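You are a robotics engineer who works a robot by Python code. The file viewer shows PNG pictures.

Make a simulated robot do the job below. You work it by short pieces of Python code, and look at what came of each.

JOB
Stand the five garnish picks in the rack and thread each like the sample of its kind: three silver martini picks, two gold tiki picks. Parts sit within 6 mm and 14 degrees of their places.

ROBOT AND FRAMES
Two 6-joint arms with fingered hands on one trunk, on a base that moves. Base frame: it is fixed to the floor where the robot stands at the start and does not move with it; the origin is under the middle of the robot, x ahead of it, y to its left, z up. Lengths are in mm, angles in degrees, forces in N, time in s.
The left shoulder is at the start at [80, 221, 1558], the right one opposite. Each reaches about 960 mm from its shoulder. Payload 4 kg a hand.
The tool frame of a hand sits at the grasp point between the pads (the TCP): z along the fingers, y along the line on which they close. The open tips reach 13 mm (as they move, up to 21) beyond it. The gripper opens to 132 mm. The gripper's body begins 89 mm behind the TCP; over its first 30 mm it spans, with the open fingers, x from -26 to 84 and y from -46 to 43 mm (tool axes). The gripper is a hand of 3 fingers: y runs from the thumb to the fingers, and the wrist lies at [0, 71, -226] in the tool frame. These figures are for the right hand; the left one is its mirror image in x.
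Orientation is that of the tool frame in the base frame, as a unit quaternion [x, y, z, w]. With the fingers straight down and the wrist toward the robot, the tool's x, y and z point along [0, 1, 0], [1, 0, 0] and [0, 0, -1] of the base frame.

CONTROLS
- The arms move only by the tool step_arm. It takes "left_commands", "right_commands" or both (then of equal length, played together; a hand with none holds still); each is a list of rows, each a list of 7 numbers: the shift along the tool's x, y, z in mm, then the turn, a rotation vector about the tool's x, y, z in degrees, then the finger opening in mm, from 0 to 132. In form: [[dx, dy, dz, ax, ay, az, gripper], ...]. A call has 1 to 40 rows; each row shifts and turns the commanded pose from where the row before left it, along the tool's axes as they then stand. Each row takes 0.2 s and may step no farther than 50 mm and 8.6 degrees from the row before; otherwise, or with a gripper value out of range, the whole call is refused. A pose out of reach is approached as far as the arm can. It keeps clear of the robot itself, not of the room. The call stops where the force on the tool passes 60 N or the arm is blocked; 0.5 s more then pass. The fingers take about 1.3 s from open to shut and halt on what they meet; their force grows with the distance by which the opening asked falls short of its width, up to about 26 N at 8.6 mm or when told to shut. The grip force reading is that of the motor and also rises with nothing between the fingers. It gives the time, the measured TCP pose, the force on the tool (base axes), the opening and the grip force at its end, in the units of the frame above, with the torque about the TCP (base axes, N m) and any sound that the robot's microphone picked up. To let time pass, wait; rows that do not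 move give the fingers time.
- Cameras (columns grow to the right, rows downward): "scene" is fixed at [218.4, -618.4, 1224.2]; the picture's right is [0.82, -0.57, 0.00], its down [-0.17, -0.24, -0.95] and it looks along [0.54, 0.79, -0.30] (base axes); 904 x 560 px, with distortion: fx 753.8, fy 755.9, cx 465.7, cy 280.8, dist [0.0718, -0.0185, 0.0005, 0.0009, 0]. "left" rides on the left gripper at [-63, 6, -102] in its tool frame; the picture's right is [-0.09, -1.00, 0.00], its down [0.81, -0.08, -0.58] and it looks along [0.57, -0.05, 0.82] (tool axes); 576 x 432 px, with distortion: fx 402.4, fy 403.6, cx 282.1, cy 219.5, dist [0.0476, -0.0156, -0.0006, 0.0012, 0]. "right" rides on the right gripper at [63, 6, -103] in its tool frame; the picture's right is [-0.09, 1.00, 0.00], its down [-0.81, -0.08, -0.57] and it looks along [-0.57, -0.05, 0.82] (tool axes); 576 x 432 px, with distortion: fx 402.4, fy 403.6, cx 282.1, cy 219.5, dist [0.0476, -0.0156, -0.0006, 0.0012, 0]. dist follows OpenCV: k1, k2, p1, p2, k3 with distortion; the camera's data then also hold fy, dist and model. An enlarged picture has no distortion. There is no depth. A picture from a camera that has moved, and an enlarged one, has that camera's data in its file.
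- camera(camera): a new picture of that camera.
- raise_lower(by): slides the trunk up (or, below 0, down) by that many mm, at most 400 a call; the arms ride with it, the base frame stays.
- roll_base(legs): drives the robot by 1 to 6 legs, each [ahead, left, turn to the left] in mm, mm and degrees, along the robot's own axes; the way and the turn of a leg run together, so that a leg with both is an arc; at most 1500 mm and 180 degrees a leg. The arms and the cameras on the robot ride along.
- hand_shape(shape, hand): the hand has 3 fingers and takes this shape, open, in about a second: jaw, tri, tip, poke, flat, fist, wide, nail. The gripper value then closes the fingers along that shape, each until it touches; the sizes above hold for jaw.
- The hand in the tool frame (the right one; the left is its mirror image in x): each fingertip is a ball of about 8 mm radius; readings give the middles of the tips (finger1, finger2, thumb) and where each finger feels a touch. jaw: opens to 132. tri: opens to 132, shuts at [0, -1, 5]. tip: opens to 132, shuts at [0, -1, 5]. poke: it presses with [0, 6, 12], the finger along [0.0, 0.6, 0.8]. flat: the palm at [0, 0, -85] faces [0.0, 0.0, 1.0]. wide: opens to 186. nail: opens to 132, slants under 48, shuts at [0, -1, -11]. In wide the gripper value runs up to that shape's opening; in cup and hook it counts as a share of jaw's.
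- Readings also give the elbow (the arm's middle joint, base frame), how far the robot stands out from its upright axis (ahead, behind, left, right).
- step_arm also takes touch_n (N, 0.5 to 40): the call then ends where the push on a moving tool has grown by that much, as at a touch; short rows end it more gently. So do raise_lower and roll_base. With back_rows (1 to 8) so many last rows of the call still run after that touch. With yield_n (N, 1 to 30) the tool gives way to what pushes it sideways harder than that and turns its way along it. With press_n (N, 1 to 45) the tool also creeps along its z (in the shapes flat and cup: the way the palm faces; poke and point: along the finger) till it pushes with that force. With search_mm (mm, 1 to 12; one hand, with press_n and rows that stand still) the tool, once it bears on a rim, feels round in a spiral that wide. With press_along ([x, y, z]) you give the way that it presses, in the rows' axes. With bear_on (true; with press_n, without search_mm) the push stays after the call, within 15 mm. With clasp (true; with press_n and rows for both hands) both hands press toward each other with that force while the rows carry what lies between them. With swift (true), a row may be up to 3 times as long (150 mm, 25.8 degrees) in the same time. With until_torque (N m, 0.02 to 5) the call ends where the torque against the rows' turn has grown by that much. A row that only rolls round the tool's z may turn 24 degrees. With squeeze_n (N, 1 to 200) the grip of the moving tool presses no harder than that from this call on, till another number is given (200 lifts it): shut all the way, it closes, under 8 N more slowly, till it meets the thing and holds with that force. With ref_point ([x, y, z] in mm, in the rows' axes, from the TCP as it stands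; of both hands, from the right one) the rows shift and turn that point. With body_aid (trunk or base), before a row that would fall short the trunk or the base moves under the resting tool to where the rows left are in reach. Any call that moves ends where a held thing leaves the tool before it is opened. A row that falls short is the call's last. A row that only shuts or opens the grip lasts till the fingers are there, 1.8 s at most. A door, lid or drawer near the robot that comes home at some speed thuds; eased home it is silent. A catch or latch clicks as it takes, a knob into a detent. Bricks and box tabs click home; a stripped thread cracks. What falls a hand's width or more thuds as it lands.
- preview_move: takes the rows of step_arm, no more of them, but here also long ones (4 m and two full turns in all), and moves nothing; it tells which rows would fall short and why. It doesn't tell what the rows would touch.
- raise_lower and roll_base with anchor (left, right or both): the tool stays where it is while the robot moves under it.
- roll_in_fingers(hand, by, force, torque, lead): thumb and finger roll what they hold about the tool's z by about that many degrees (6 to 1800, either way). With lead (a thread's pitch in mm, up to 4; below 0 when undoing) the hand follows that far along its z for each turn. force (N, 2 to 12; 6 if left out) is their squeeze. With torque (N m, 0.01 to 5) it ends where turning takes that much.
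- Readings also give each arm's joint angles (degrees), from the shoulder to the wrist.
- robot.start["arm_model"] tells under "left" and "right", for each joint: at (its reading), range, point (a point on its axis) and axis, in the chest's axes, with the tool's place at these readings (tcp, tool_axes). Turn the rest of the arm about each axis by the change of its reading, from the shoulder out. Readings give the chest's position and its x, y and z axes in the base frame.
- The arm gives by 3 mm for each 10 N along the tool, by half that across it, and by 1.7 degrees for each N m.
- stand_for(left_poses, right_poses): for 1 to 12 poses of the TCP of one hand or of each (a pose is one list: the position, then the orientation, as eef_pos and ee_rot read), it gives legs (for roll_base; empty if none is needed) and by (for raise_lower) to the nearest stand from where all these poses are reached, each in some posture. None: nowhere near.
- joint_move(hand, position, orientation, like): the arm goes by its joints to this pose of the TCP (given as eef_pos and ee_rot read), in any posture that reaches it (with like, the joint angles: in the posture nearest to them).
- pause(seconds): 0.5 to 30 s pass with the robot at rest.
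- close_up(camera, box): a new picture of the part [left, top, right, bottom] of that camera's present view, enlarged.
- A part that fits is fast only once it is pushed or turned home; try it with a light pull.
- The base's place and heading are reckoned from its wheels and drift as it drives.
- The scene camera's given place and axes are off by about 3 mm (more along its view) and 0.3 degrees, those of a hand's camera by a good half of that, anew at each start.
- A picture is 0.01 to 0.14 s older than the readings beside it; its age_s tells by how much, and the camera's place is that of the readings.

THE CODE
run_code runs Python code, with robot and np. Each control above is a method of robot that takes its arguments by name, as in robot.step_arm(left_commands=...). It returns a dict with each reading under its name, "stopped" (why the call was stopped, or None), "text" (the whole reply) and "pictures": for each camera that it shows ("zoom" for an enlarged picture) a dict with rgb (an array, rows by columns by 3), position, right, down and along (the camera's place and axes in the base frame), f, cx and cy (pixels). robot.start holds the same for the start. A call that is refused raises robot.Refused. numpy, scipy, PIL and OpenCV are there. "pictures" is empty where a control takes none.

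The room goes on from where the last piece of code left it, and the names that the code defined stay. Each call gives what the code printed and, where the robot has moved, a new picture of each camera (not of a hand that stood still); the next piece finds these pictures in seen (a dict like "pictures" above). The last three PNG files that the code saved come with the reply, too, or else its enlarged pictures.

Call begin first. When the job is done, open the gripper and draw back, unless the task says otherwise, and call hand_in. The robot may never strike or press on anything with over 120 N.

Request:
begin()

```text
The code runs in /workdir/runs/start0.
clock: 0.0
left_eef_pos: [496.3, 580.0, 940.1]
left_ee_rot: [0.707, 0.707, -0.002, 0.0]
left_wrist_force: [-0.1, 0.1, -0.3]
left_torque: [-0.01, 0.0, -0.04]
left_gripper_width: 132.0
left_grasp_force: 0.0
left_shape: jaw
left_fingertips: [[-11.8, 74.0, 4.4], [12.2, 73.8, 5.2], [0.2, -75.1, 4.0]]
left_joint angles: [36.6, 56.4, 0.0, 1.2, -22.5, -91.4, -30.2]
left_elbow: [348.0, 417.4, 1384.2]
right_eef_pos: [600.9, -219.5, 941.5]
right_ee_rot: [0.707, 0.707, -0.001, 0.0]
right_wrist_force: [0.7, -0.4, 0.2]
right_torque: [0.0, -0.01, -0.01]
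right_gripper_width: 132.0
right_grasp_force: 0.1
right_shape: jaw
right_fingertips: [[12.1, 74.4, 4.7], [-11.8, 73.7, 5.3], [0.2, -75.4, 4.3]]
right_joint angles: [0.0, 38.8, 0.0, 37.2, 0.0, -115.9, 0.0]
right_elbow: [345.2, -220.4, 1289.9]
trunk travel left (down, up): [-811.0, 29.0]
robot x, y, heading: [-0.3, 1.7, -0.2]
stands out: [726.0, 290.0, 634.0, 291.0]
chest position: [4.5, 1.7, 1558.4]
chest axes: [[1.0, 0.0, -0.0034], [0.0, 1.0, -0.0011], [0.0034, 0.0011, 1.0]]
at 0 s; pictures: scene, right, left
```

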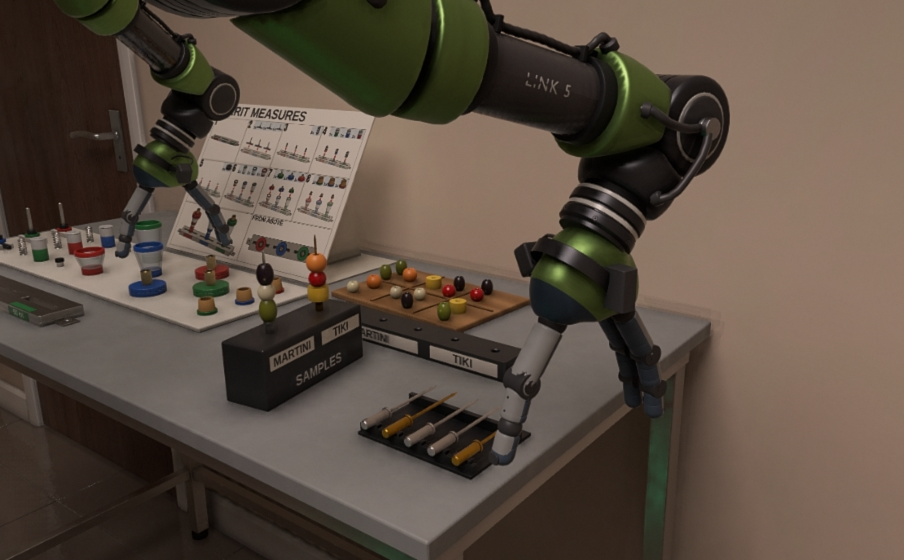

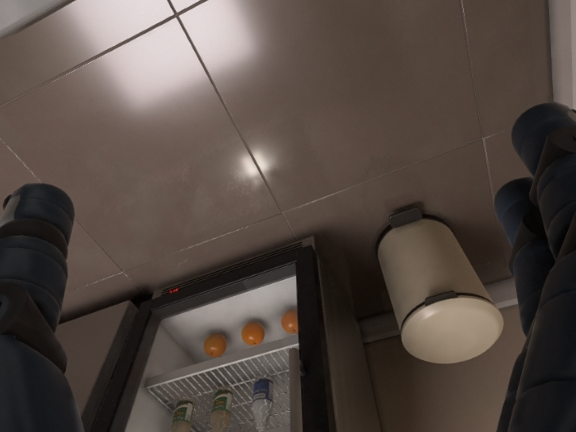

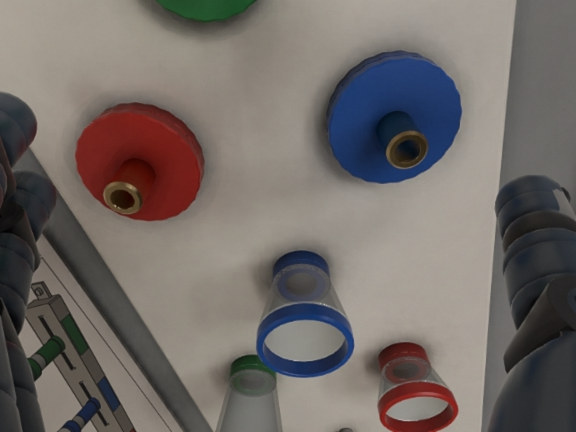

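```python
from PIL import Image
import cv2, time
print(robot.start.keys())
for k,v in robot.start['pictures'].items(): print(k,{a:b for a,b in v.items() if a!='rgb'})
print(robot.start['arm_model'])
r=robot.close_up(camera='scene',box=[200,220,400,420]); Image.fromarray(r['pictures']['zoom']['rgb']).save('a.png')
print({a:b for a,b in r['pictures']['zoom'].items() if a!='rgb'}, r['pictures']['zoom']['rgb'].shape)
r=robot.close_up(camera='scene',box=[320,240,550,390]); Image.fromarray(r['pictures']['zoom']['rgb']).save('b.png')
r=robot.close_up(camera='scene',box=[340,360,560,500]); Image.fromarray(r['pictures']['zoom']['rgb']).save('c.png')
```

```text
dict_keys(['stopped', 'text', 'clock', 'left_eef_pos', 'left_ee_rot', 'left_wrist_force', 'left_torque', 'left_gripper_width', 'left_grasp_force', 'left_shape', 'left_fingertips', 'left_joint angles', 'left_elbow', 'right_eef_pos', 'right_ee_rot', 'right_wrist_force', 'right_torque', 'right_gripper_width', 'right_grasp_force', 'right_shape', 'right_fingertips', 'right_joint angles', 'right_elbow', 'trunk travel left (down, up)', 'robot x, y, heading', 'stands out', 'chest position', 'chest axes', 'pictures', 'arm_model'])
scene {'position': array([ 218.4, -618.4, 1224.2]), 'right': array([ 0.8229, -0.5681,  0.    ]), 'down': array([-0.1691, -0.245 , -0.9547]), 'along': array([ 0.5424,  0.7856, -0.2977]), 'f': 753.8, 'cx': 465.7, 'cy': 280.8, 'fy': 755.9, 'dist': array([ 0.0718, -0.0185,  0.0005,  0.0009,  0.    ]), 'model': 'radial', 'age_s': 0.017}
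right {'position': array([ 605.6, -156.3, 1046.3]), 'right': array([ 9.957e-01, -9.330e-02,  2.000e-04]), 'down': array([-0.0763, -0.8139,  0.5759]), 'along': array([-0.0535, -0.5734, -0.8175]), 'f': 402.4, 'cx': 282.1, 'cy': 219.5, 'fy': 403.6, 'dist': array([ 0.0476, -0.0156, -0.0006,  0.0012,  0.    ]), 'model': 'radial', 'age_s': 0.043}
left {'position': array([ 501.5,  517.8, 1041.8]), 'right': array([-0.9956, -0.094 ,  0.002 ]), 'down': array([-0.0758,  0.815 ,  0.5744]), 'along': array([-0.0556,  0.5716, -0.8186]), 'f': 402.4, 'cx': 282.1, 'cy': 219.5, 'fy': 403.6, 'dist': array([ 0.0476, -0.0156, -0.0006,  0.0012,  0.    ]), 'model': 'radial', 'age_s': 0.029}
{'left': {'at': [36.57, 56.44, 0.0, 1.21, -22.45, -91.44, -30.23], 'range': [[-107.0, 107.0], [-66.0, 124.0], [0.0, 0.0], [2.0, 147.0], [-164.0, 164.0], [-115.0, 115.0], [-172.0, 172.0]], 'point': [[74.3, 219.0, 104.2], [74.7, 219.1, 0.6], [150.2, 275.0, -61.2], [343.1, 418.0, -173.9], [401.3, 461.0, -264.3], [559.5, 578.2, -388.1], [514.8, 578.2, -441.9]], 'axis': [[-0.0034, -0.0011, 1.0], [0.5957, -0.8032, 0.0012], [0.0, 0.0, 0.0], [0.5957, -0.8032, 0.0012], [-0.6803, -0.5038, 0.5323], [0.3875, -0.8637, -0.3222], [0.639, -0.0003, 0.7692]], 'slides': [False, False, False, False, False, False, False], 'tcp': [490.0, 578.3, -614.0], 'tool_axes': [[-0.0003, 1.0, 0.0006], [1.0, 0.0003, 0.005], [0.005, 0.0006, -1.0]]}, 'right': {'at': [0.01, 38.81, 0.0, 37.21, -0.01, -115.89, -0.01], 'range': [[-107.0, 107.0], [-66.0, 124.0], [0.0, 0.0], [2.0, 147.0], [-164.0, 164.0], [-115.0, 115.0], [-172.0, 172.0]], 'point': [[74.3, -222.6, 103.8], [74.7, -222.5, 0.2], [145.5, -222.5, -87.3], [340.2, -222.3, -267.4], [437.4, -222.2, -330.3], [663.3, -222.2, -385.7], [618.6, -222.2, -439.6]], 'axis': [[0.0034, 0.0011, -1.0], [-0.0002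, -1.0, -0.0011], [0.0, 0.0, 0.0], [-0.0002, -1.0, -0.0011], [0.9712, 0.0001, -0.2383], [-0.0002, -1.0, -0.001], [-0.6384, 0.0009, -0.7697]], 'slides': [False, False, False, False, False, False, False], 'tcp': [593.9, -222.0, -611.7], 'tool_axes': [[0.0001, 1.0, 0.0011], [1.0, -0.0001, 0.0057], [0.0057, 0.0011, -1.0]]}}
{'position': array([ 218.4, -618.4, 1224.2]), 'right': array([ 0.8229, -0.5681,  0.    ]), 'down': array([-0.1691, -0.245 , -0.9547]), 'along': array([ 0.5424,  0.7856, -0.2977]), 'f': 2137.9, 'cx': 918.6, 'cy': 171.6, 'age_s': 0.017} (564, 904, 3)
at 0 s; pictures: a.png, b.png, c.png
```

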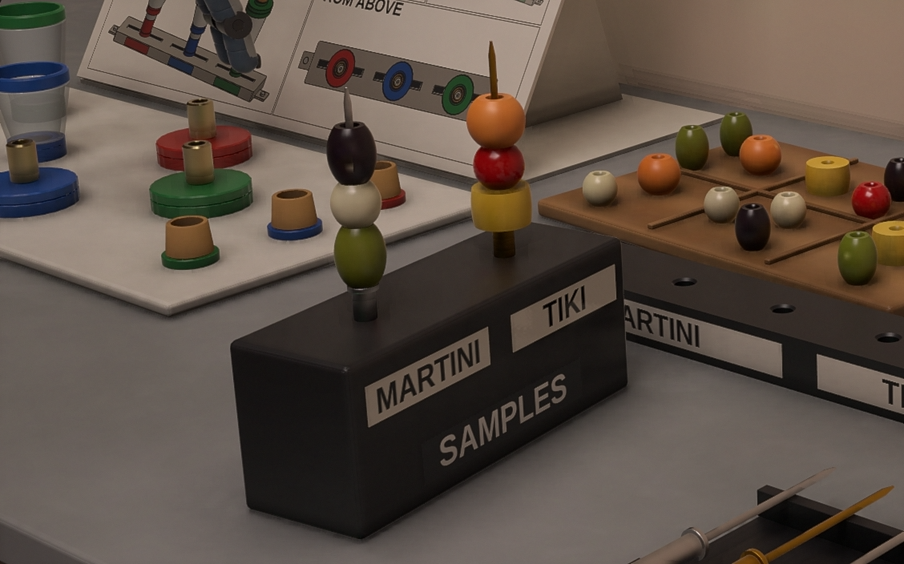

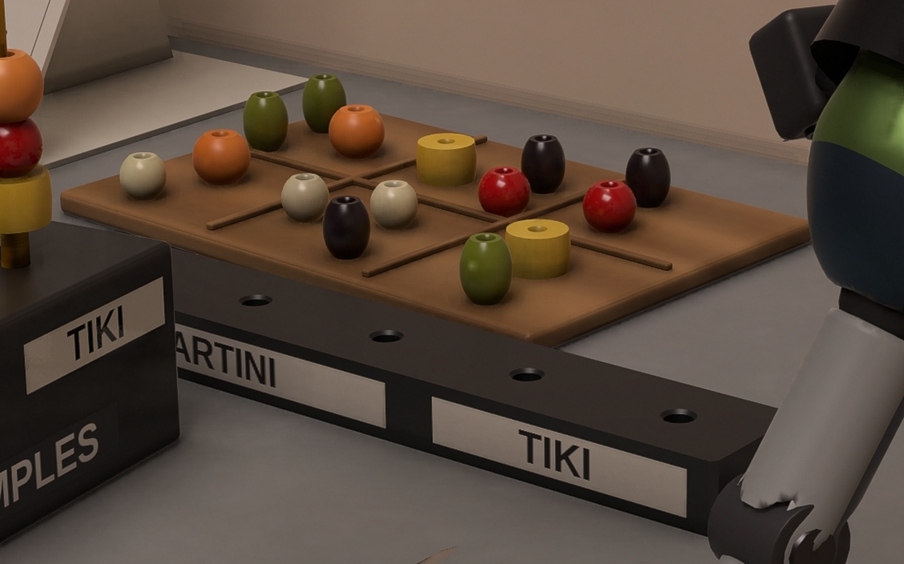

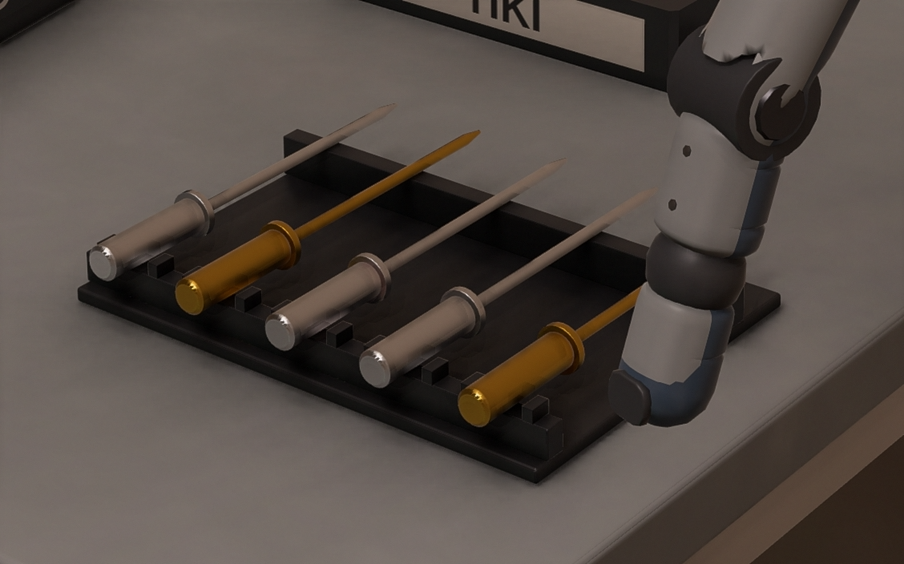

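```python
from scipy.spatial.transform import Rotation as Rot, Slerp
np.set_printoptions(precision=2,suppress=True,linewidth=150)
def Kof(p): return np.array([[p['f'],0,p['cx']],[0,p.get('fy',p['f']),p['cy']],[0,0,1.]])
def Dof(p): return np.array(p.get('dist',np.zeros(5)),float)
def Rof(p):
    M=np.array([p['right'],p['down'],p['along']],float).T
    u,s,vt=np.linalg.svd(M); return u@vt
def ray(p,uv):
    n=cv2.undistortPoints(np.array([[uv]],float),Kof(p),Dof(p))[0,0]
    d=Rof(p)@np.array([n[0],n[1],1.]); return np.array(p['position'],float),d/np.linalg.norm(d)
def proj(p,X):
    X=np.atleast_2d(np.array(X,float)); c=(X-p['position'])@Rof(p)
    o=cv2.projectPoints(c,np.zeros(3),np.zeros(3),Kof(p),Dof(p))[0][:,0]
    return o[0] if len(o)==1 else o
def onz(p,uv,z):
    o,d=ray(p,uv); return o+d*(z-o[2])/d[2]
def tri(*obs):
    A=np.zeros((3,3));b=np.zeros(3);rs=[ray(p,uv) for p,uv in obs]
    for o,d in rs:
        M=np.eye(3)-np.outer(d,d);A+=M;b+=M@o
    X=np.linalg.solve(A,b)
    return X,np.array([np.linalg.norm(np.cross(X-o,d)) for o,d in rs])
S0=robot.start['pictures']['scene'];L0=robot.start['pictures']['left']
print(tri((S0,(146,271)),(L0,(407,150))),tri((S0,(211,256)),(L0,(122,197))))
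for z in (800,820,840):
    print(z,[onz(S0,uv,z) for uv in [(430,543),(712,321),(268,411),(474,478),(457,328),(500,378)]])
```

```text
(array([448.15, 581.78, 892.6 ]), array([3.5, 3.5])) (array([561.37, 618.76, 889.43]), array([1.36, 1.36]))
800 [array([ 520.32, -124.96,  800.  ]), array([1193.73,   99.13,  800.  ]), array([493.47, 202.17, 800.  ]), array([613.05, -61.7 , 800.  ]), array([838.57, 304.  , 800.  ]), array([781.69, 116.81, 800.  ])]
820 [array([ 506.09, -148.22,  820.  ]), array([1147.74,   65.3 ,  820.  ]), array([480.5 , 163.48, 820.  ]), array([594.44, -87.94, 820.  ]), array([809.33, 260.51, 820.  ]), array([755.14,  82.14, 820.  ])]
840 [array([ 491.85, -171.49,  840.  ]), array([1101.76,   31.47,  840.  ]), array([467.53, 124.79, 840.  ]), array([ 575.83, -114.19,  840.  ]), array([780.09, 217.02, 840.  ]), array([728.58,  47.48, 840.  ])]
at 0 s; pictures: none, as the robot has not moved
```

```python
ST={'r':robot.start}
GR={'left':132.,'right':132.}
def upd(r):
    if 'right_eef_pos' in r: ST['r']=r
    return r
def pose(h):
    r=ST['r']; return np.array(r[h+'_eef_pos'],float),Rot.from_quat(r[h+'_ee_rot']).as_matrix()
def mkrows(p0,R0,p1,R1,g,step=30,astep=6,nmin=1):
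    rv=Rot.from_matrix(R0.T@R1).as_rotvec(degrees=True)
    n=int(max(nmin,np.ceil(np.linalg.norm(p1-p0)/step),np.ceil(np.linalg.norm(rv)/astep)))
    rows=[];R=R0.copy()
    for i in range(n):
        d=R.T@((p1-p0)/n); rows.append([*map(float,d),*map(float,rv/n),float(g)])
        R=R@Rot.from_rotvec(rv/n,degrees=True).as_matrix()
    return rows
def show(h,r=None):
    r=r or ST['r']; p,R=pose(h)
    print(h,'t',r['clock'],'pos',p,'x',R[:,0],'z',R[:,2],'F',r[h+'_wrist_force'],'w',r[h+'_gripper_width'],'gf',r[h+'_grasp_force'],'J',r[h+'_joint angles'],'STOP' if r['stopped'] else '',r['stopped'] or '')
def step(h,rows,**kw):
    for i in range(0,len(rows),40):
        r=upd(robot.step_arm(**{h+'_commands':rows[i:i+40]},**kw))
        if r['stopped']: break
    GR[h]=rows[-1][6]
    return r
def go(h,p=None,R=None,g=None,step_=30,astep=6,q=False,**kw):
    p0,R0=pose(h); p=p0 if p is None else np.array(p,float); R=R0 if R is None else R
    g=GR[h] if g is None else g
    r=step(h,mkrows(p0,R0,p,R,g,step_,astep),**kw)
    if not q or r['stopped']: show(h)
    return r
def prev(h,*way):
    p0,R0=pose(h);rows=[]
    for p,R in way:
        p=np.array(p,float);rows+=mkrows(p0,R0,p,R,GR[h],80,15);p0,R0=p,R
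    print(robot.preview_move(**{h+'_commands':rows})['text'])
def frame(x,z):
    z=np.array(z,float);z/=np.linalg.norm(z);x=np.array(x,float);x-=z*(x@z);x/=np.linalg.norm(x)
    return np.array([x,np.cross(z,x),z]).T
def RP(pitch,yaw=0):
    # right hand, closing axis horizontal; pitch 0 = fingers down, 90 = fingers horizontal toward yaw; x (camera) forward/up
    return Rot.from_euler('z',yaw,degrees=True).as_matrix()@Rot.from_euler('y',-pitch,degrees=True).as_matrix()@frame([1,0,0],[0,0,-1])
print(RP(90))
p0,R0=pose('right')
prev('right',(p0+[0,0,110],R0),([560,-100,1050],RP(0)))
prev('right',(p0+[0,0,110],R0),([560,-100,1050],RP(35)))
prev('right',(p0+[0,0,110],R0),([560,-100,1050],RP(0)),([560,-100,880],RP(0)),([560,-100,1000],RP(0)),([690,50,1000],RP(90)),([690,50,910],RP(90)))
prev('right',(p0+[0,0,110],R0),([560,-100,1050],RP(0)),([560,-100,880],RP(-30)),([560,-100,1000],RP(-30)),([690,50,1000],RP(60)),([690,50,910],RP(60)))
```

```text
[[ 0.  0.  1.]
 [ 0. -1.  0.]
 [ 1.  0. -0.]]
right hand would fall short: row 1, 2, 3, 4, 5, 6, 7, 8, 9 (row 1: joint 5 at its end (1 is at the shoulder); short by 55.0 mm and 0.0 degrees; another posture of the arm reaches the last pose; with body_aid the robot looks for a place from which the rows are in reach)
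right fingertips at the last pose, as now bent (base frame): [[569.0, -176.0, 1047.0], [545.0, -176.0, 1047.0], [557.0, -27.0, 1049.0]]
right hand would fall short: row 1, 2, 3, 4, 5, 6, 7, 8, 9 (row 1: joint 5 at its end (1 is at the shoulder); short by 55.0 mm and 0.0 degrees; another posture of the arm reaches the last pose; with body_aid the robot looks for a place from which the rows are in reach)
right fingertips at the last pose, as now bent (base frame): [[570.0, -176.0, 1055.0], [550.0, -176.0, 1041.0], [560.0, -27.0, 1049.0]]
right hand would fall short: row 1, 2, 3, 4, 5, 6, 7, 8, 9, 10, 11, 21, 22 (row 1: joint 5 at its end (1 is at the shoulder); short by 55.0 mm and 0.0 degrees; the last pose is in reach with the trunk moved by -150.0 mm; with body_aid the robot looks for a place from which the rows are in reach)
right fingertips at the last pose, as now bent (base frame): [[693.0, -26.0, 925.0], [693.0, -25.0, 901.0], [692.0, 124.0, 913.0]]
right hand would fall short: row 1, 2, 3, 4, 5, 6, 7, 8, 9, 10, 12, 13 (row 1: joint 5 at its end (1 is at the shoulder); short by 55.0 mm and 0.0 degrees; another posture of the arm reaches the last pose; with body_aid the robot looks for a place from which the rows are in reach)
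right fingertips at the last pose, as now bent (base frame): [[698.0, -26.0, 921.0], [686.0, -25.0, 900.0], [691.0, 124.0, 911.0]]
at 0 s; pictures: scene
```

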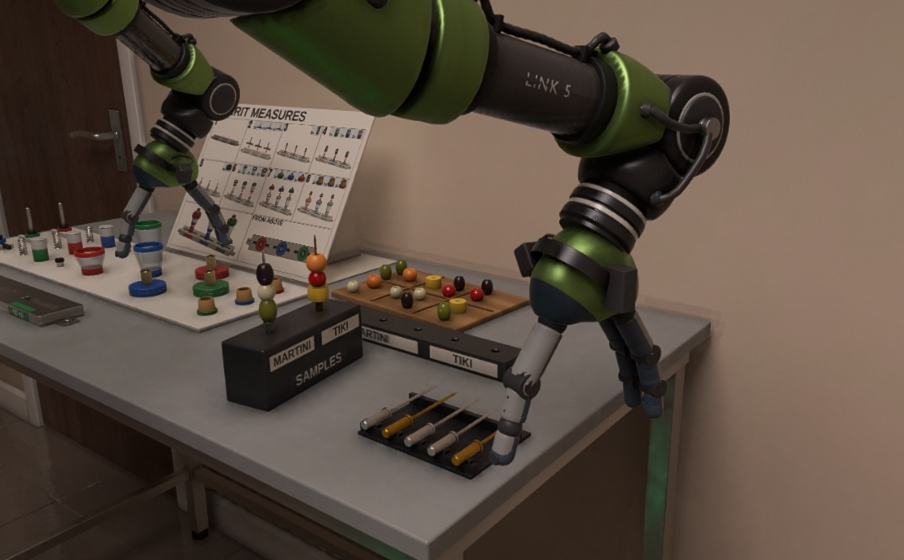

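```python
from scipy.optimize import least_squares
AM=robot.start['arm_model']
def fk(h,q,allp=False):
    m=AM[h];R=np.eye(3);t=np.zeros(3);pts=[]
    for i in range(7):
        a=np.array(m['axis'][i]);p=np.array(m['point'][i])
        pts.append(R@p+t)
        if np.linalg.norm(a)<.5: continue
        Ri=Rot.from_rotvec(a/np.linalg.norm(a)*np.radians(q[i]-m['at'][i])).as_matrix()
        t=t+R@(p-Ri@p);R=R@Ri
    P=R@np.array(m['tcp'])+t;RR=R@np.array(m['tool_axes']).T
    return (P,RR,np.array(pts)) if allp else (P,RR)
def chest():
    r=ST['r'];return np.array(r['chest position']),np.array(r['chest axes']).T
c,C=chest()
for h in ('left','right'):
    P,R=fk(h,ST['r'][h+'_joint angles']);print(c+C@P,pose(h)[0],C@R-pose(h)[1])
IDX=[0,1,3,4,5,6]
def ik(h,p,R,q0,c=None):
    cc,C=chest(); c=cc if c is None else np.array(c,float)
    rg=np.array(AM[h]['range'])[IDX]
    def f(x):
        q=np.zeros(7);q[IDX]=x;P,RR=fk(h,q)
        return np.r_[c+C@P-p,200*Rot.from_matrix((C@RR).T@R).as_rotvec()]
    s=least_squares(f,np.clip(np.array(q0,float)[IDX],rg[:,0]+.1,rg[:,1]-.1),bounds=(rg[:,0],rg[:,1]),max_nfev=60)
    q=np.zeros(7);q[IDX]=s.x
    return q,np.linalg.norm(s.fun),np.min(np.minimum(s.x-rg[:,0],rg[:,1]-s.x))
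def ikall(h,p,R,c=None):
    out=[]
    for q4,q5,q6 in [(0,-80,0),(0,-60,90),(0,-60,-90),(90,60,0),(-90,60,0),(90,-60,0),(-90,-60,0),(0,60,120),(0,60,-120)]:
        q,e,m=ik(h,np.array(p,float),R,[0,40,0,50,q4,q5,q6],c)
        if e<1 and not any(np.abs(q-o[0]).max()<2 for o in out): out.append((q,m))
    return out
t=time.time()
for cz in (1558,1400):
  print('chest',cz)
  for nm,p,R in [('pick0',[580,-80,880],RP(0)),('pick-20',[580,-80,880],RP(-20)),('pick-40',[580,-80,880],RP(-40)),('up0',[580,-80,1000],RP(0)),('ins90',[700,60,910],RP(90)),('ins70',[700,60,910],RP(70)),('ins50',[700,60,910],RP(50)),('g0',[830,150,880],RP(0)),('g45',[830,150,880],RP(45)),('g45hi',[700,60,1020],RP(45))]:
    print(nm,[(np.round(q),round(m)) for q,m in ikall('right',p,R,[4.5,1.7,cz])])
print(time.time()-t)
```

```text
[491.85 579.53 941.67] [496.3 580.  940.1] [[-0.  0.  0.]
 [ 0.  0.  0.]
 [ 0.  0. -0.]]
[ 596.11 -220.86  944.8 ] [ 600.9 -219.5  941.5] [[ 0.  0.  0.]
 [ 0. -0.  0.]
 [ 0.  0. -0.]]
chest 1558
pick0 [(array([ -8.,  24.,   0.,  52.,  42., -74.,  86.]), 41), (array([  -8.,   24.,    0.,   52., -138.,   74.,  -94.]), 26)]
pick-20 []
pick-40 []
up0 [(array([ -8.,  20.,   0.,  78.,  40., -91., 101.]), 24), (array([  -8.,   20.,    0.,   78., -140.,   91.,  -79.]), 24)]
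ins90 []
ins70 []
ins50 [(array([-25.,  27.,   0.,  36.,  77., -20.,  31.]), 34), (array([ -25.,   27.,    0.,   36., -103.,   20., -149.]), 23)]
g0 []
g45 []
g45hi [(array([-24.,  20.,   0.,  69.,  34., -40.,  81.]), 67), (array([ -24.,   20.,    0.,   69., -146.,   40.,  -99.]), 18)]
chest 1400
pick0 [(array([ -8.,  20.,   0.,  84.,  40., -96., 105.]), 19), (array([  -8.,   20.,    0.,   84., -140.,   95.,  -75.]), 20)]
pick-20 [(array([  -7.,   33.,    0.,   60.,   43., -103.,  111.]), 12), (array([  -7.,   33.,    0.,   60., -137.,  103.,  -69.]), 12)]
pick-40 []
up0 [(array([  -8.,   25.,    0.,   96.,   42., -109.,  117.]), 6), (array([  -8.,   25.,    0.,   96., -138.,  109.,  -63.]), 6)]
ins90 [(array([-28.,  15.,   0.,  58., 144., -21., -56.]), 20), (array([-28.,  15.,   0.,  58., -36.,  21., 124.]), 48)]
ins70 [(array([-27.,  13.,   0.,  74.,  49., -19.,  52.]), 72), (array([ -27.,   13.,    0.,   74., -131.,   19., -128.]), 33)]
ins50 [(array([-25.,  18.,   0.,  79.,  30., -42.,  84.]), 68), (array([ -25.,   18.,    0.,   79., -150.,   42.,  -96.]), 14)]
g0 []
g45 []
g45hi [(array([-24.,  23.,   0.,  92.,  24., -63.,  97.]), 52), (array([ -24.,   23.,    0.,   92., -156.,   63.,  -83.]), 8)]
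4.390920877456665
at 0 s; pictures: none, as the robot has not moved
```

```python
p0,R0=pose('right')
prev('right',(p0,RP(0)),([600,-219,1020],RP(10)),([580,-110,1020],RP(15)))
```

```text
every row is in reach
right fingertips at the last pose, as now bent (base frame): [[590.0, -185.0, 1021.0], [567.0, -185.0, 1014.0], [579.0, -36.0, 1019.0]]
at 0 s; pictures: scene
```

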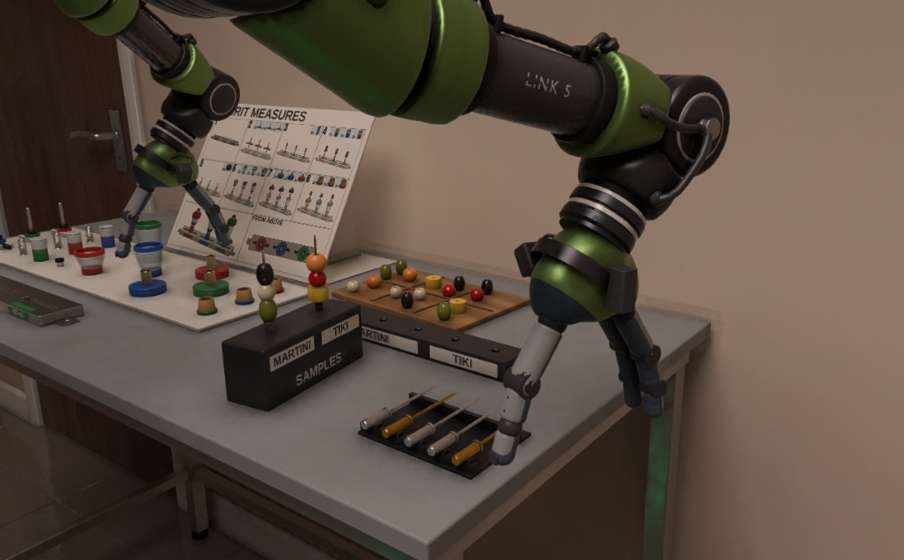

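```python
go('right',p0,RP(0)); go('right',[600,-219,1020],RP(10)); r=go('right',[600,-100,1020],RP(25))
V={}
def snap(cam,name=None):
    p=robot.camera(camera=cam)['pictures'][cam]
    if name: V[name]=p
    return p
def zoom(cam,box,name=None,save=None):
    p=robot.close_up(camera=cam,box=[int(round(b)) for b in box])['pictures']['zoom']
    if name: V[name]=p
    if save: Image.fromarray(p['rgb']).save(save)
    return p
snap('right','r1');snap('scene','s1');print(V['r1']['position'])
```

```text
right t 4.5 pos [ 600.1 -220.4  944.1] x [ 1.    0.01 -0.  ] z [-0. -0. -1.] F [-0.1, -0.7, 0.0] w 132.0 gf 0.0 J [7.9, 23.1, 0.0, 63.6, 39.6, -92.8, 81.6]  
right t 5.6 pos [ 599.  -219.  1017.9] x [ 0.98 -0.    0.18] z [ 0.18  0.   -0.98] F [-0.8, 0.1, 0.2] w 132.0 gf 0.0 J [8.6, 15.6, 0.0, 86.4, 41.6, -96.6, 84.8]  
right t 7.1 pos [ 598.9 -100.7 1021.1] x [ 0.91 -0.    0.42] z [ 0.42 -0.01 -0.91] F [0.1, 0.4, -0.8] w 132.0 gf 0.2 J [-6.7, 6.5, 0.0, 96.0, 37.9, -75.9, 87.2]  
[ 612.4 -105.  1141.3]
at 7 s; pictures: scene, right
```

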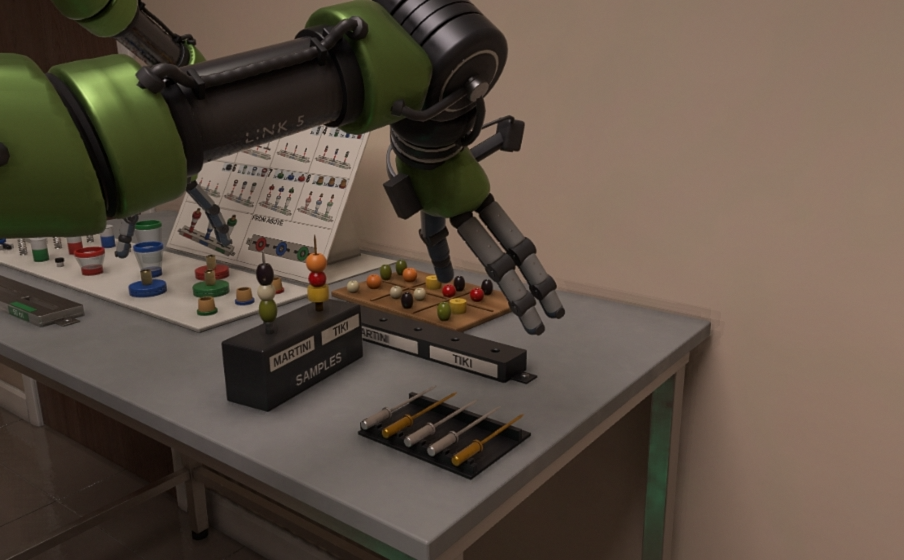

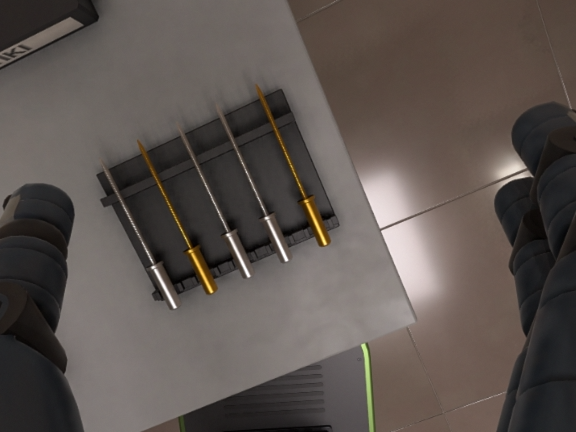

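```python
zoom('right',[80,70,360,320],'rz1','a.png');zoom('scene',[345,365,545,490],'sz1','b.png');zoom('scene',[330,240,550,390],'sz2','c.png')
print(tri((V['s1'],(430,543)),(V['r1'],(416,321))))
```

```text
(array([ 480.27, -184.68,  853.57]), array([3.07, 3.07]))
at 7 s; pictures: a.png, b.png, c.png
```

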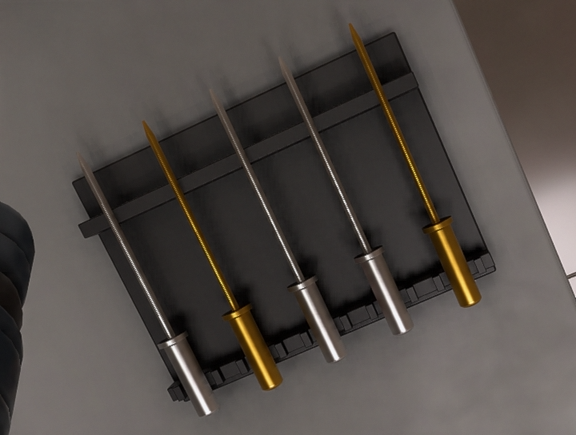

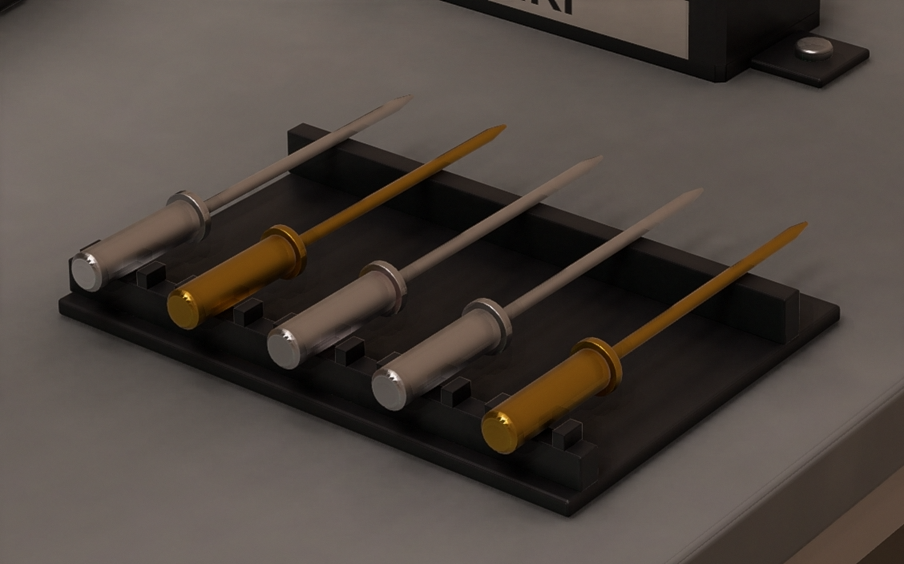

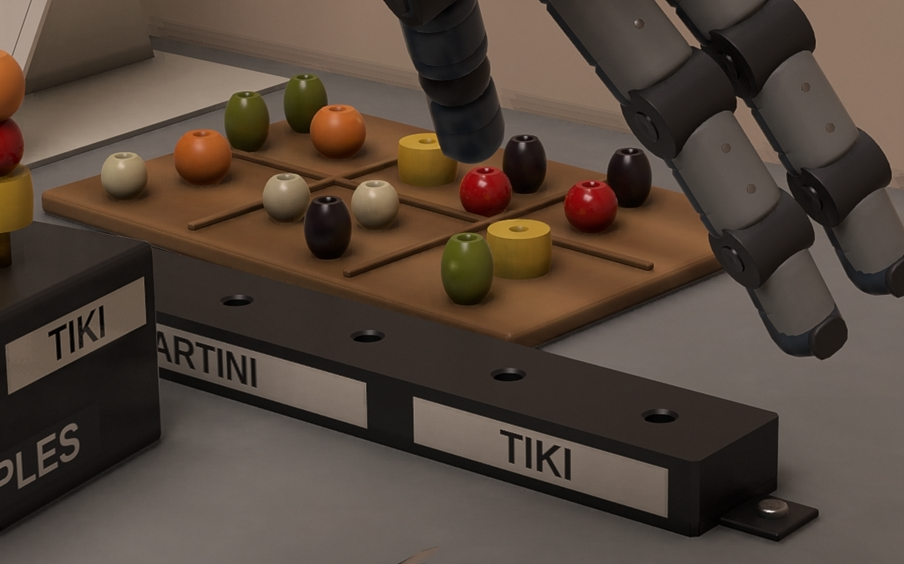

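```python
tipsR=[(81,157),(144,121),(210,86),(279,55),(350,22)];tipsS=[(412,95),(507,125),(603,156),(704,189),(808,222)]
endR=[(206,413),(272,387),(336,360),(402,332),(471,304)];endS=[(86,272),(181,310),(283,349),(388,390),(499,433)]
for i in range(5):
    a,e=tri((V['rz1'],tipsR[i]),(V['sz1'],tipsS[i]));b,f=tri((V['rz1'],endR[i]),(V['sz1'],endS[i]))
    print(a,e,b,f,np.linalg.norm(a-b),np.degrees(np.arctan2(*(a-b)[[1,0]])))
prev('right',([640,0,1050],RP(45,18)))
```

```text
[618.1   23.56 870.02] [3.66 3.66] [511.83 -11.44 870.81] [4.12 4.12] 111.8893678221712 18.223757304361442
[629.14  -1.96 868.65] [3.13 3.13] [520.37 -39.27 870.92] [3.56 3.56] 115.01825227588107 18.93438321584999
[639.29 -28.32 867.93] [2.35 2.35] [529.55 -66.16 870.84] [3.49 3.49] 116.11388972437281 19.022895141823533
[648.09 -55.85 868.08] [2.26 2.26] [538.62 -93.16 870.7 ] [3.11 3.11] 115.69188463913953 18.82342501609467
[656.96 -83.4  868.61] [1.79 1.79] [ 547.51 -120.83  871.  ] [2.72 2.72] 115.69900574733819 18.8797516977123
every row is in reach
right fingertips at the last pose, as now bent (base frame): [[675.0, -66.0, 1056.0], [659.0, -71.0, 1039.0], [619.0, 73.0, 1049.0]]
at 7 s; pictures: scene
```

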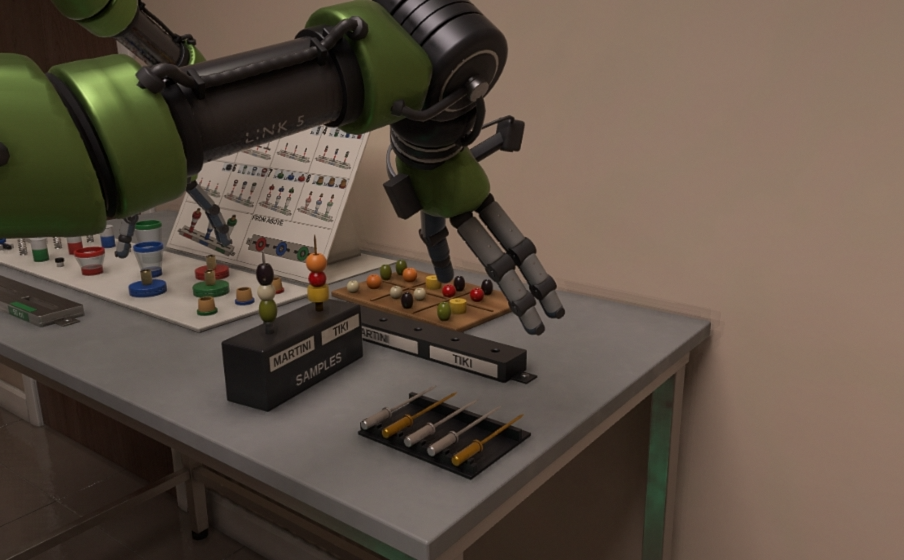

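```python
go('right',[700,60,1050],RP(48,19));snap('right','r2');print(V['r2']['position'])
```

```text
right t 9.0 pos [ 701.    59.  1049.8] x [0.63 0.22 0.74] z [ 0.7   0.24 -0.67] F [0.2, 0.0, 0.2] w 132.0 gf 0.1 J [-18.0, 19.8, 0.0, 74.0, 50.2, -58.5, 56.9]  
[ 671.1   44.  1166.9]
at 9 s; pictures: scene, right
```

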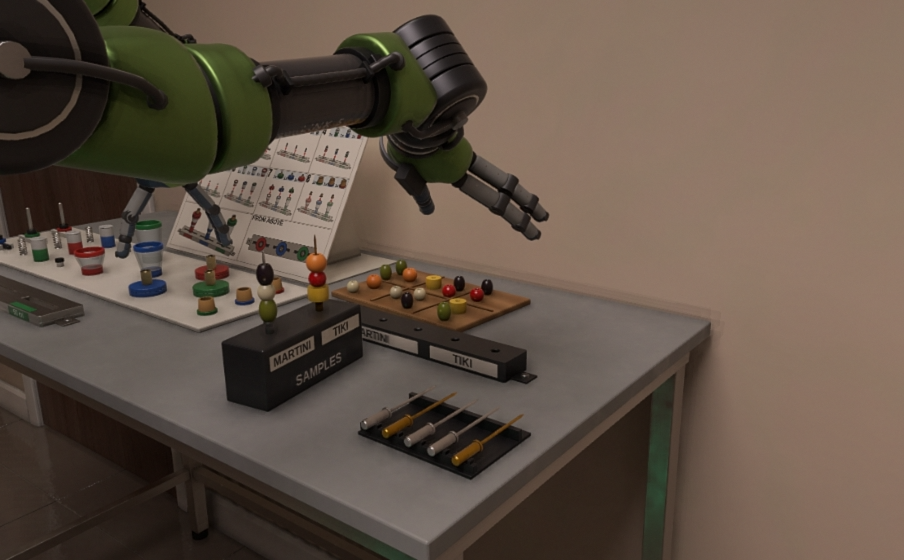

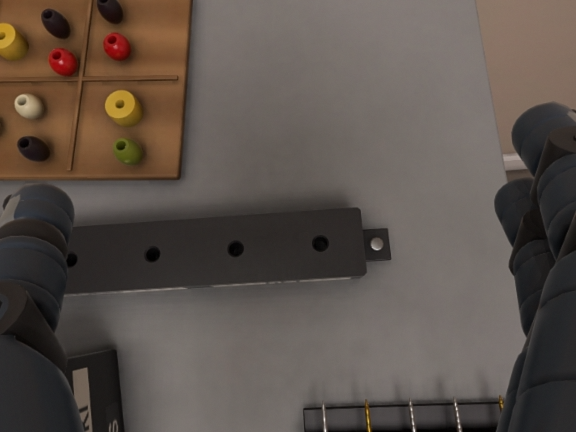

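```python
zoom('right',[0,0,240,180],'rz2a');zoom('right',[60,150,400,330],'rz2b')
for uv in [(323,281),(165,246),(375,262),(345,262)]: print(uv,onz(S0,uv,855))
for uv in [(228,399),(268,411),(362,358)]: print(uv,onz(S0,uv,850))
for uv in [(333,292),(469,329),(530,299)]: print(uv,onz(S0,uv,858))
prev('right',([690,170,1080],RP(48,25)))
go('right',[690,170,1080],RP(48,25));snap('right','r3');print(V['r3']['position'])
```

```text
(323, 281) [697.82 488.09 855.  ]
(165, 246) [545.31 865.36 855.  ]
(375, 262) [821.66 540.59 855.  ]
(345, 262) [777.65 570.89 855.  ]
(228, 399) [435.55 158.51 850.  ]
(268, 411) [461.05 105.45 850.  ]
(362, 358) [608.85 176.13 850.  ]
(333, 292) [682.64 417.3  858.  ]
(469, 329) [765.04 165.51 858.  ]
(530, 299) [913.28 216.78 858.  ]
every row is in reach
right fingertips at the last pose, as now bent (base frame): [[730.0, 109.0, 1088.0], [716.0, 103.0, 1070.0], [659.0, 241.0, 1080.0]]
right t 10.5 pos [ 688.9  171.3 1079.9] x [0.61 0.28 0.74] z [ 0.67  0.32 -0.67] F [-0.2, 0.1, 0.3] w 132.0 gf 0.2 J [-27.8, 26.5, 0.0, 68.8, 47.5, -56.5, 61.4]  
[ 659.2  152.4 1196.8]
at 11 s; pictures: scene, right, 026_zoom.png, 027_zoom.png
```

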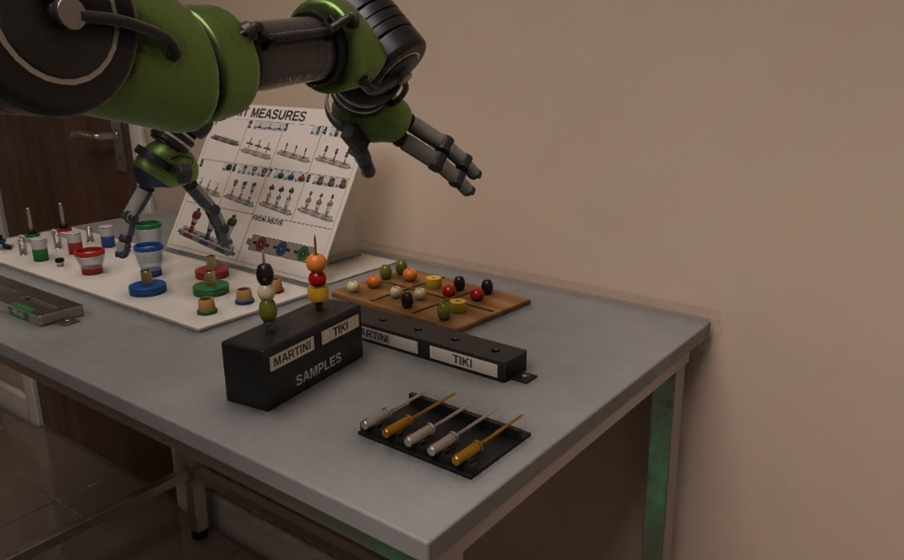

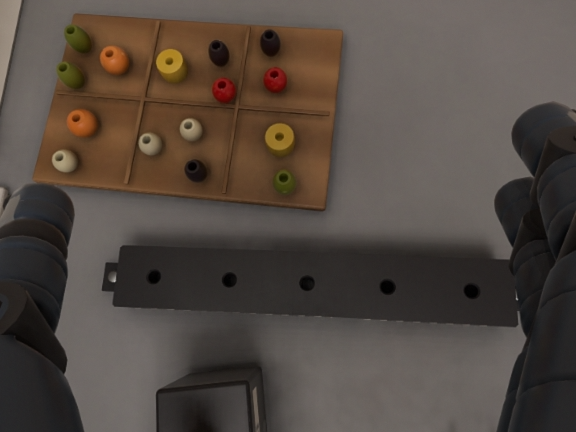

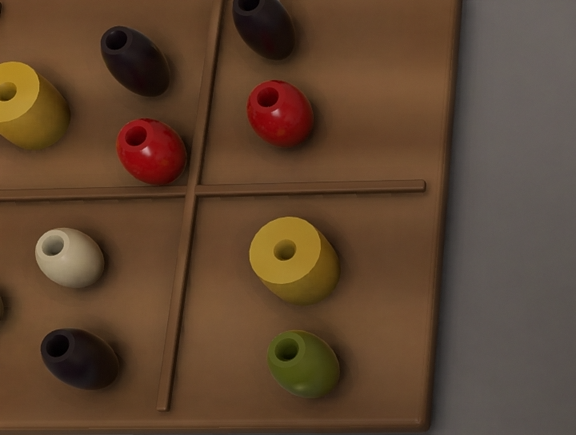

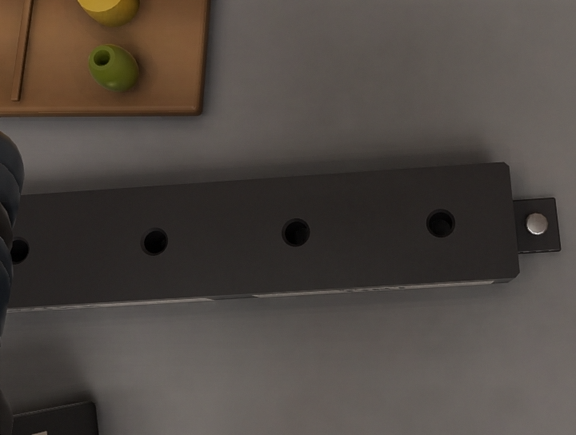

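```python
zoom('right',[40,0,320,210],'rz3a','a.png');zoom('right',[130,200,330,350],'rz3b','b.png');zoom('right',[290,200,490,350],'rz3c','c.png')
```

```text
at 11 s; pictures: a.png, b.png, c.png
```

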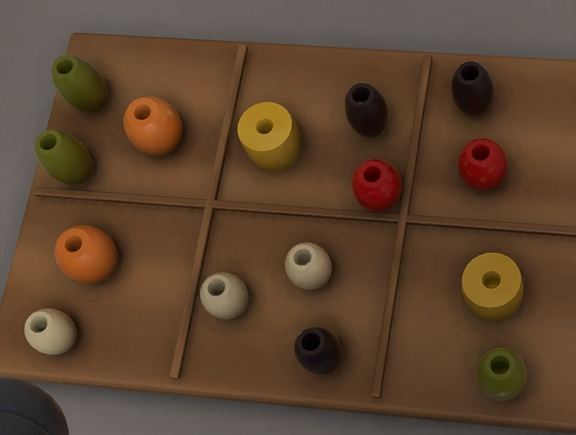

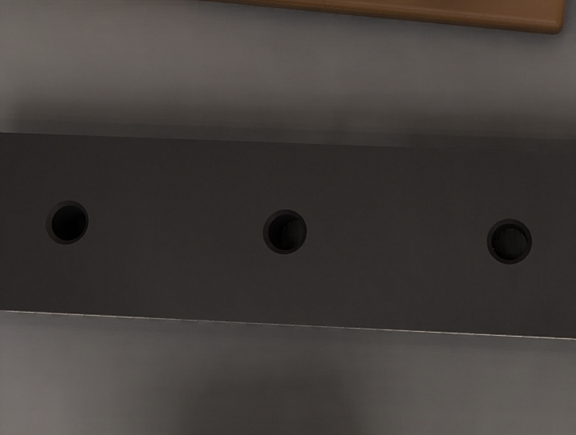

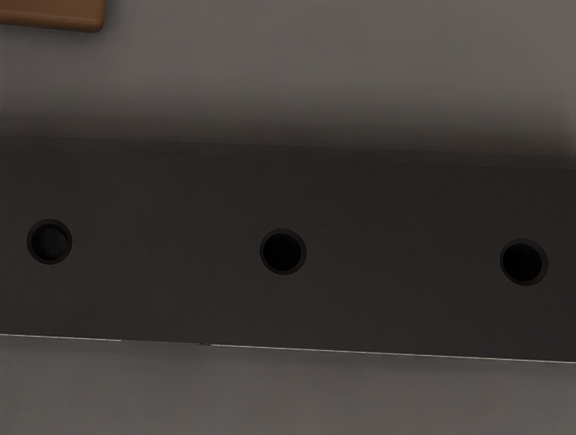

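```python
zoom('scene',[340,245,500,345],'sz3','a.png');zoom('scene',[355,290,545,400],'sz4','b.png');zoom('scene',[210,228,380,338],'sz5','c.png')
```

```text
at 11 s; pictures: a.png, b.png, c.png
```

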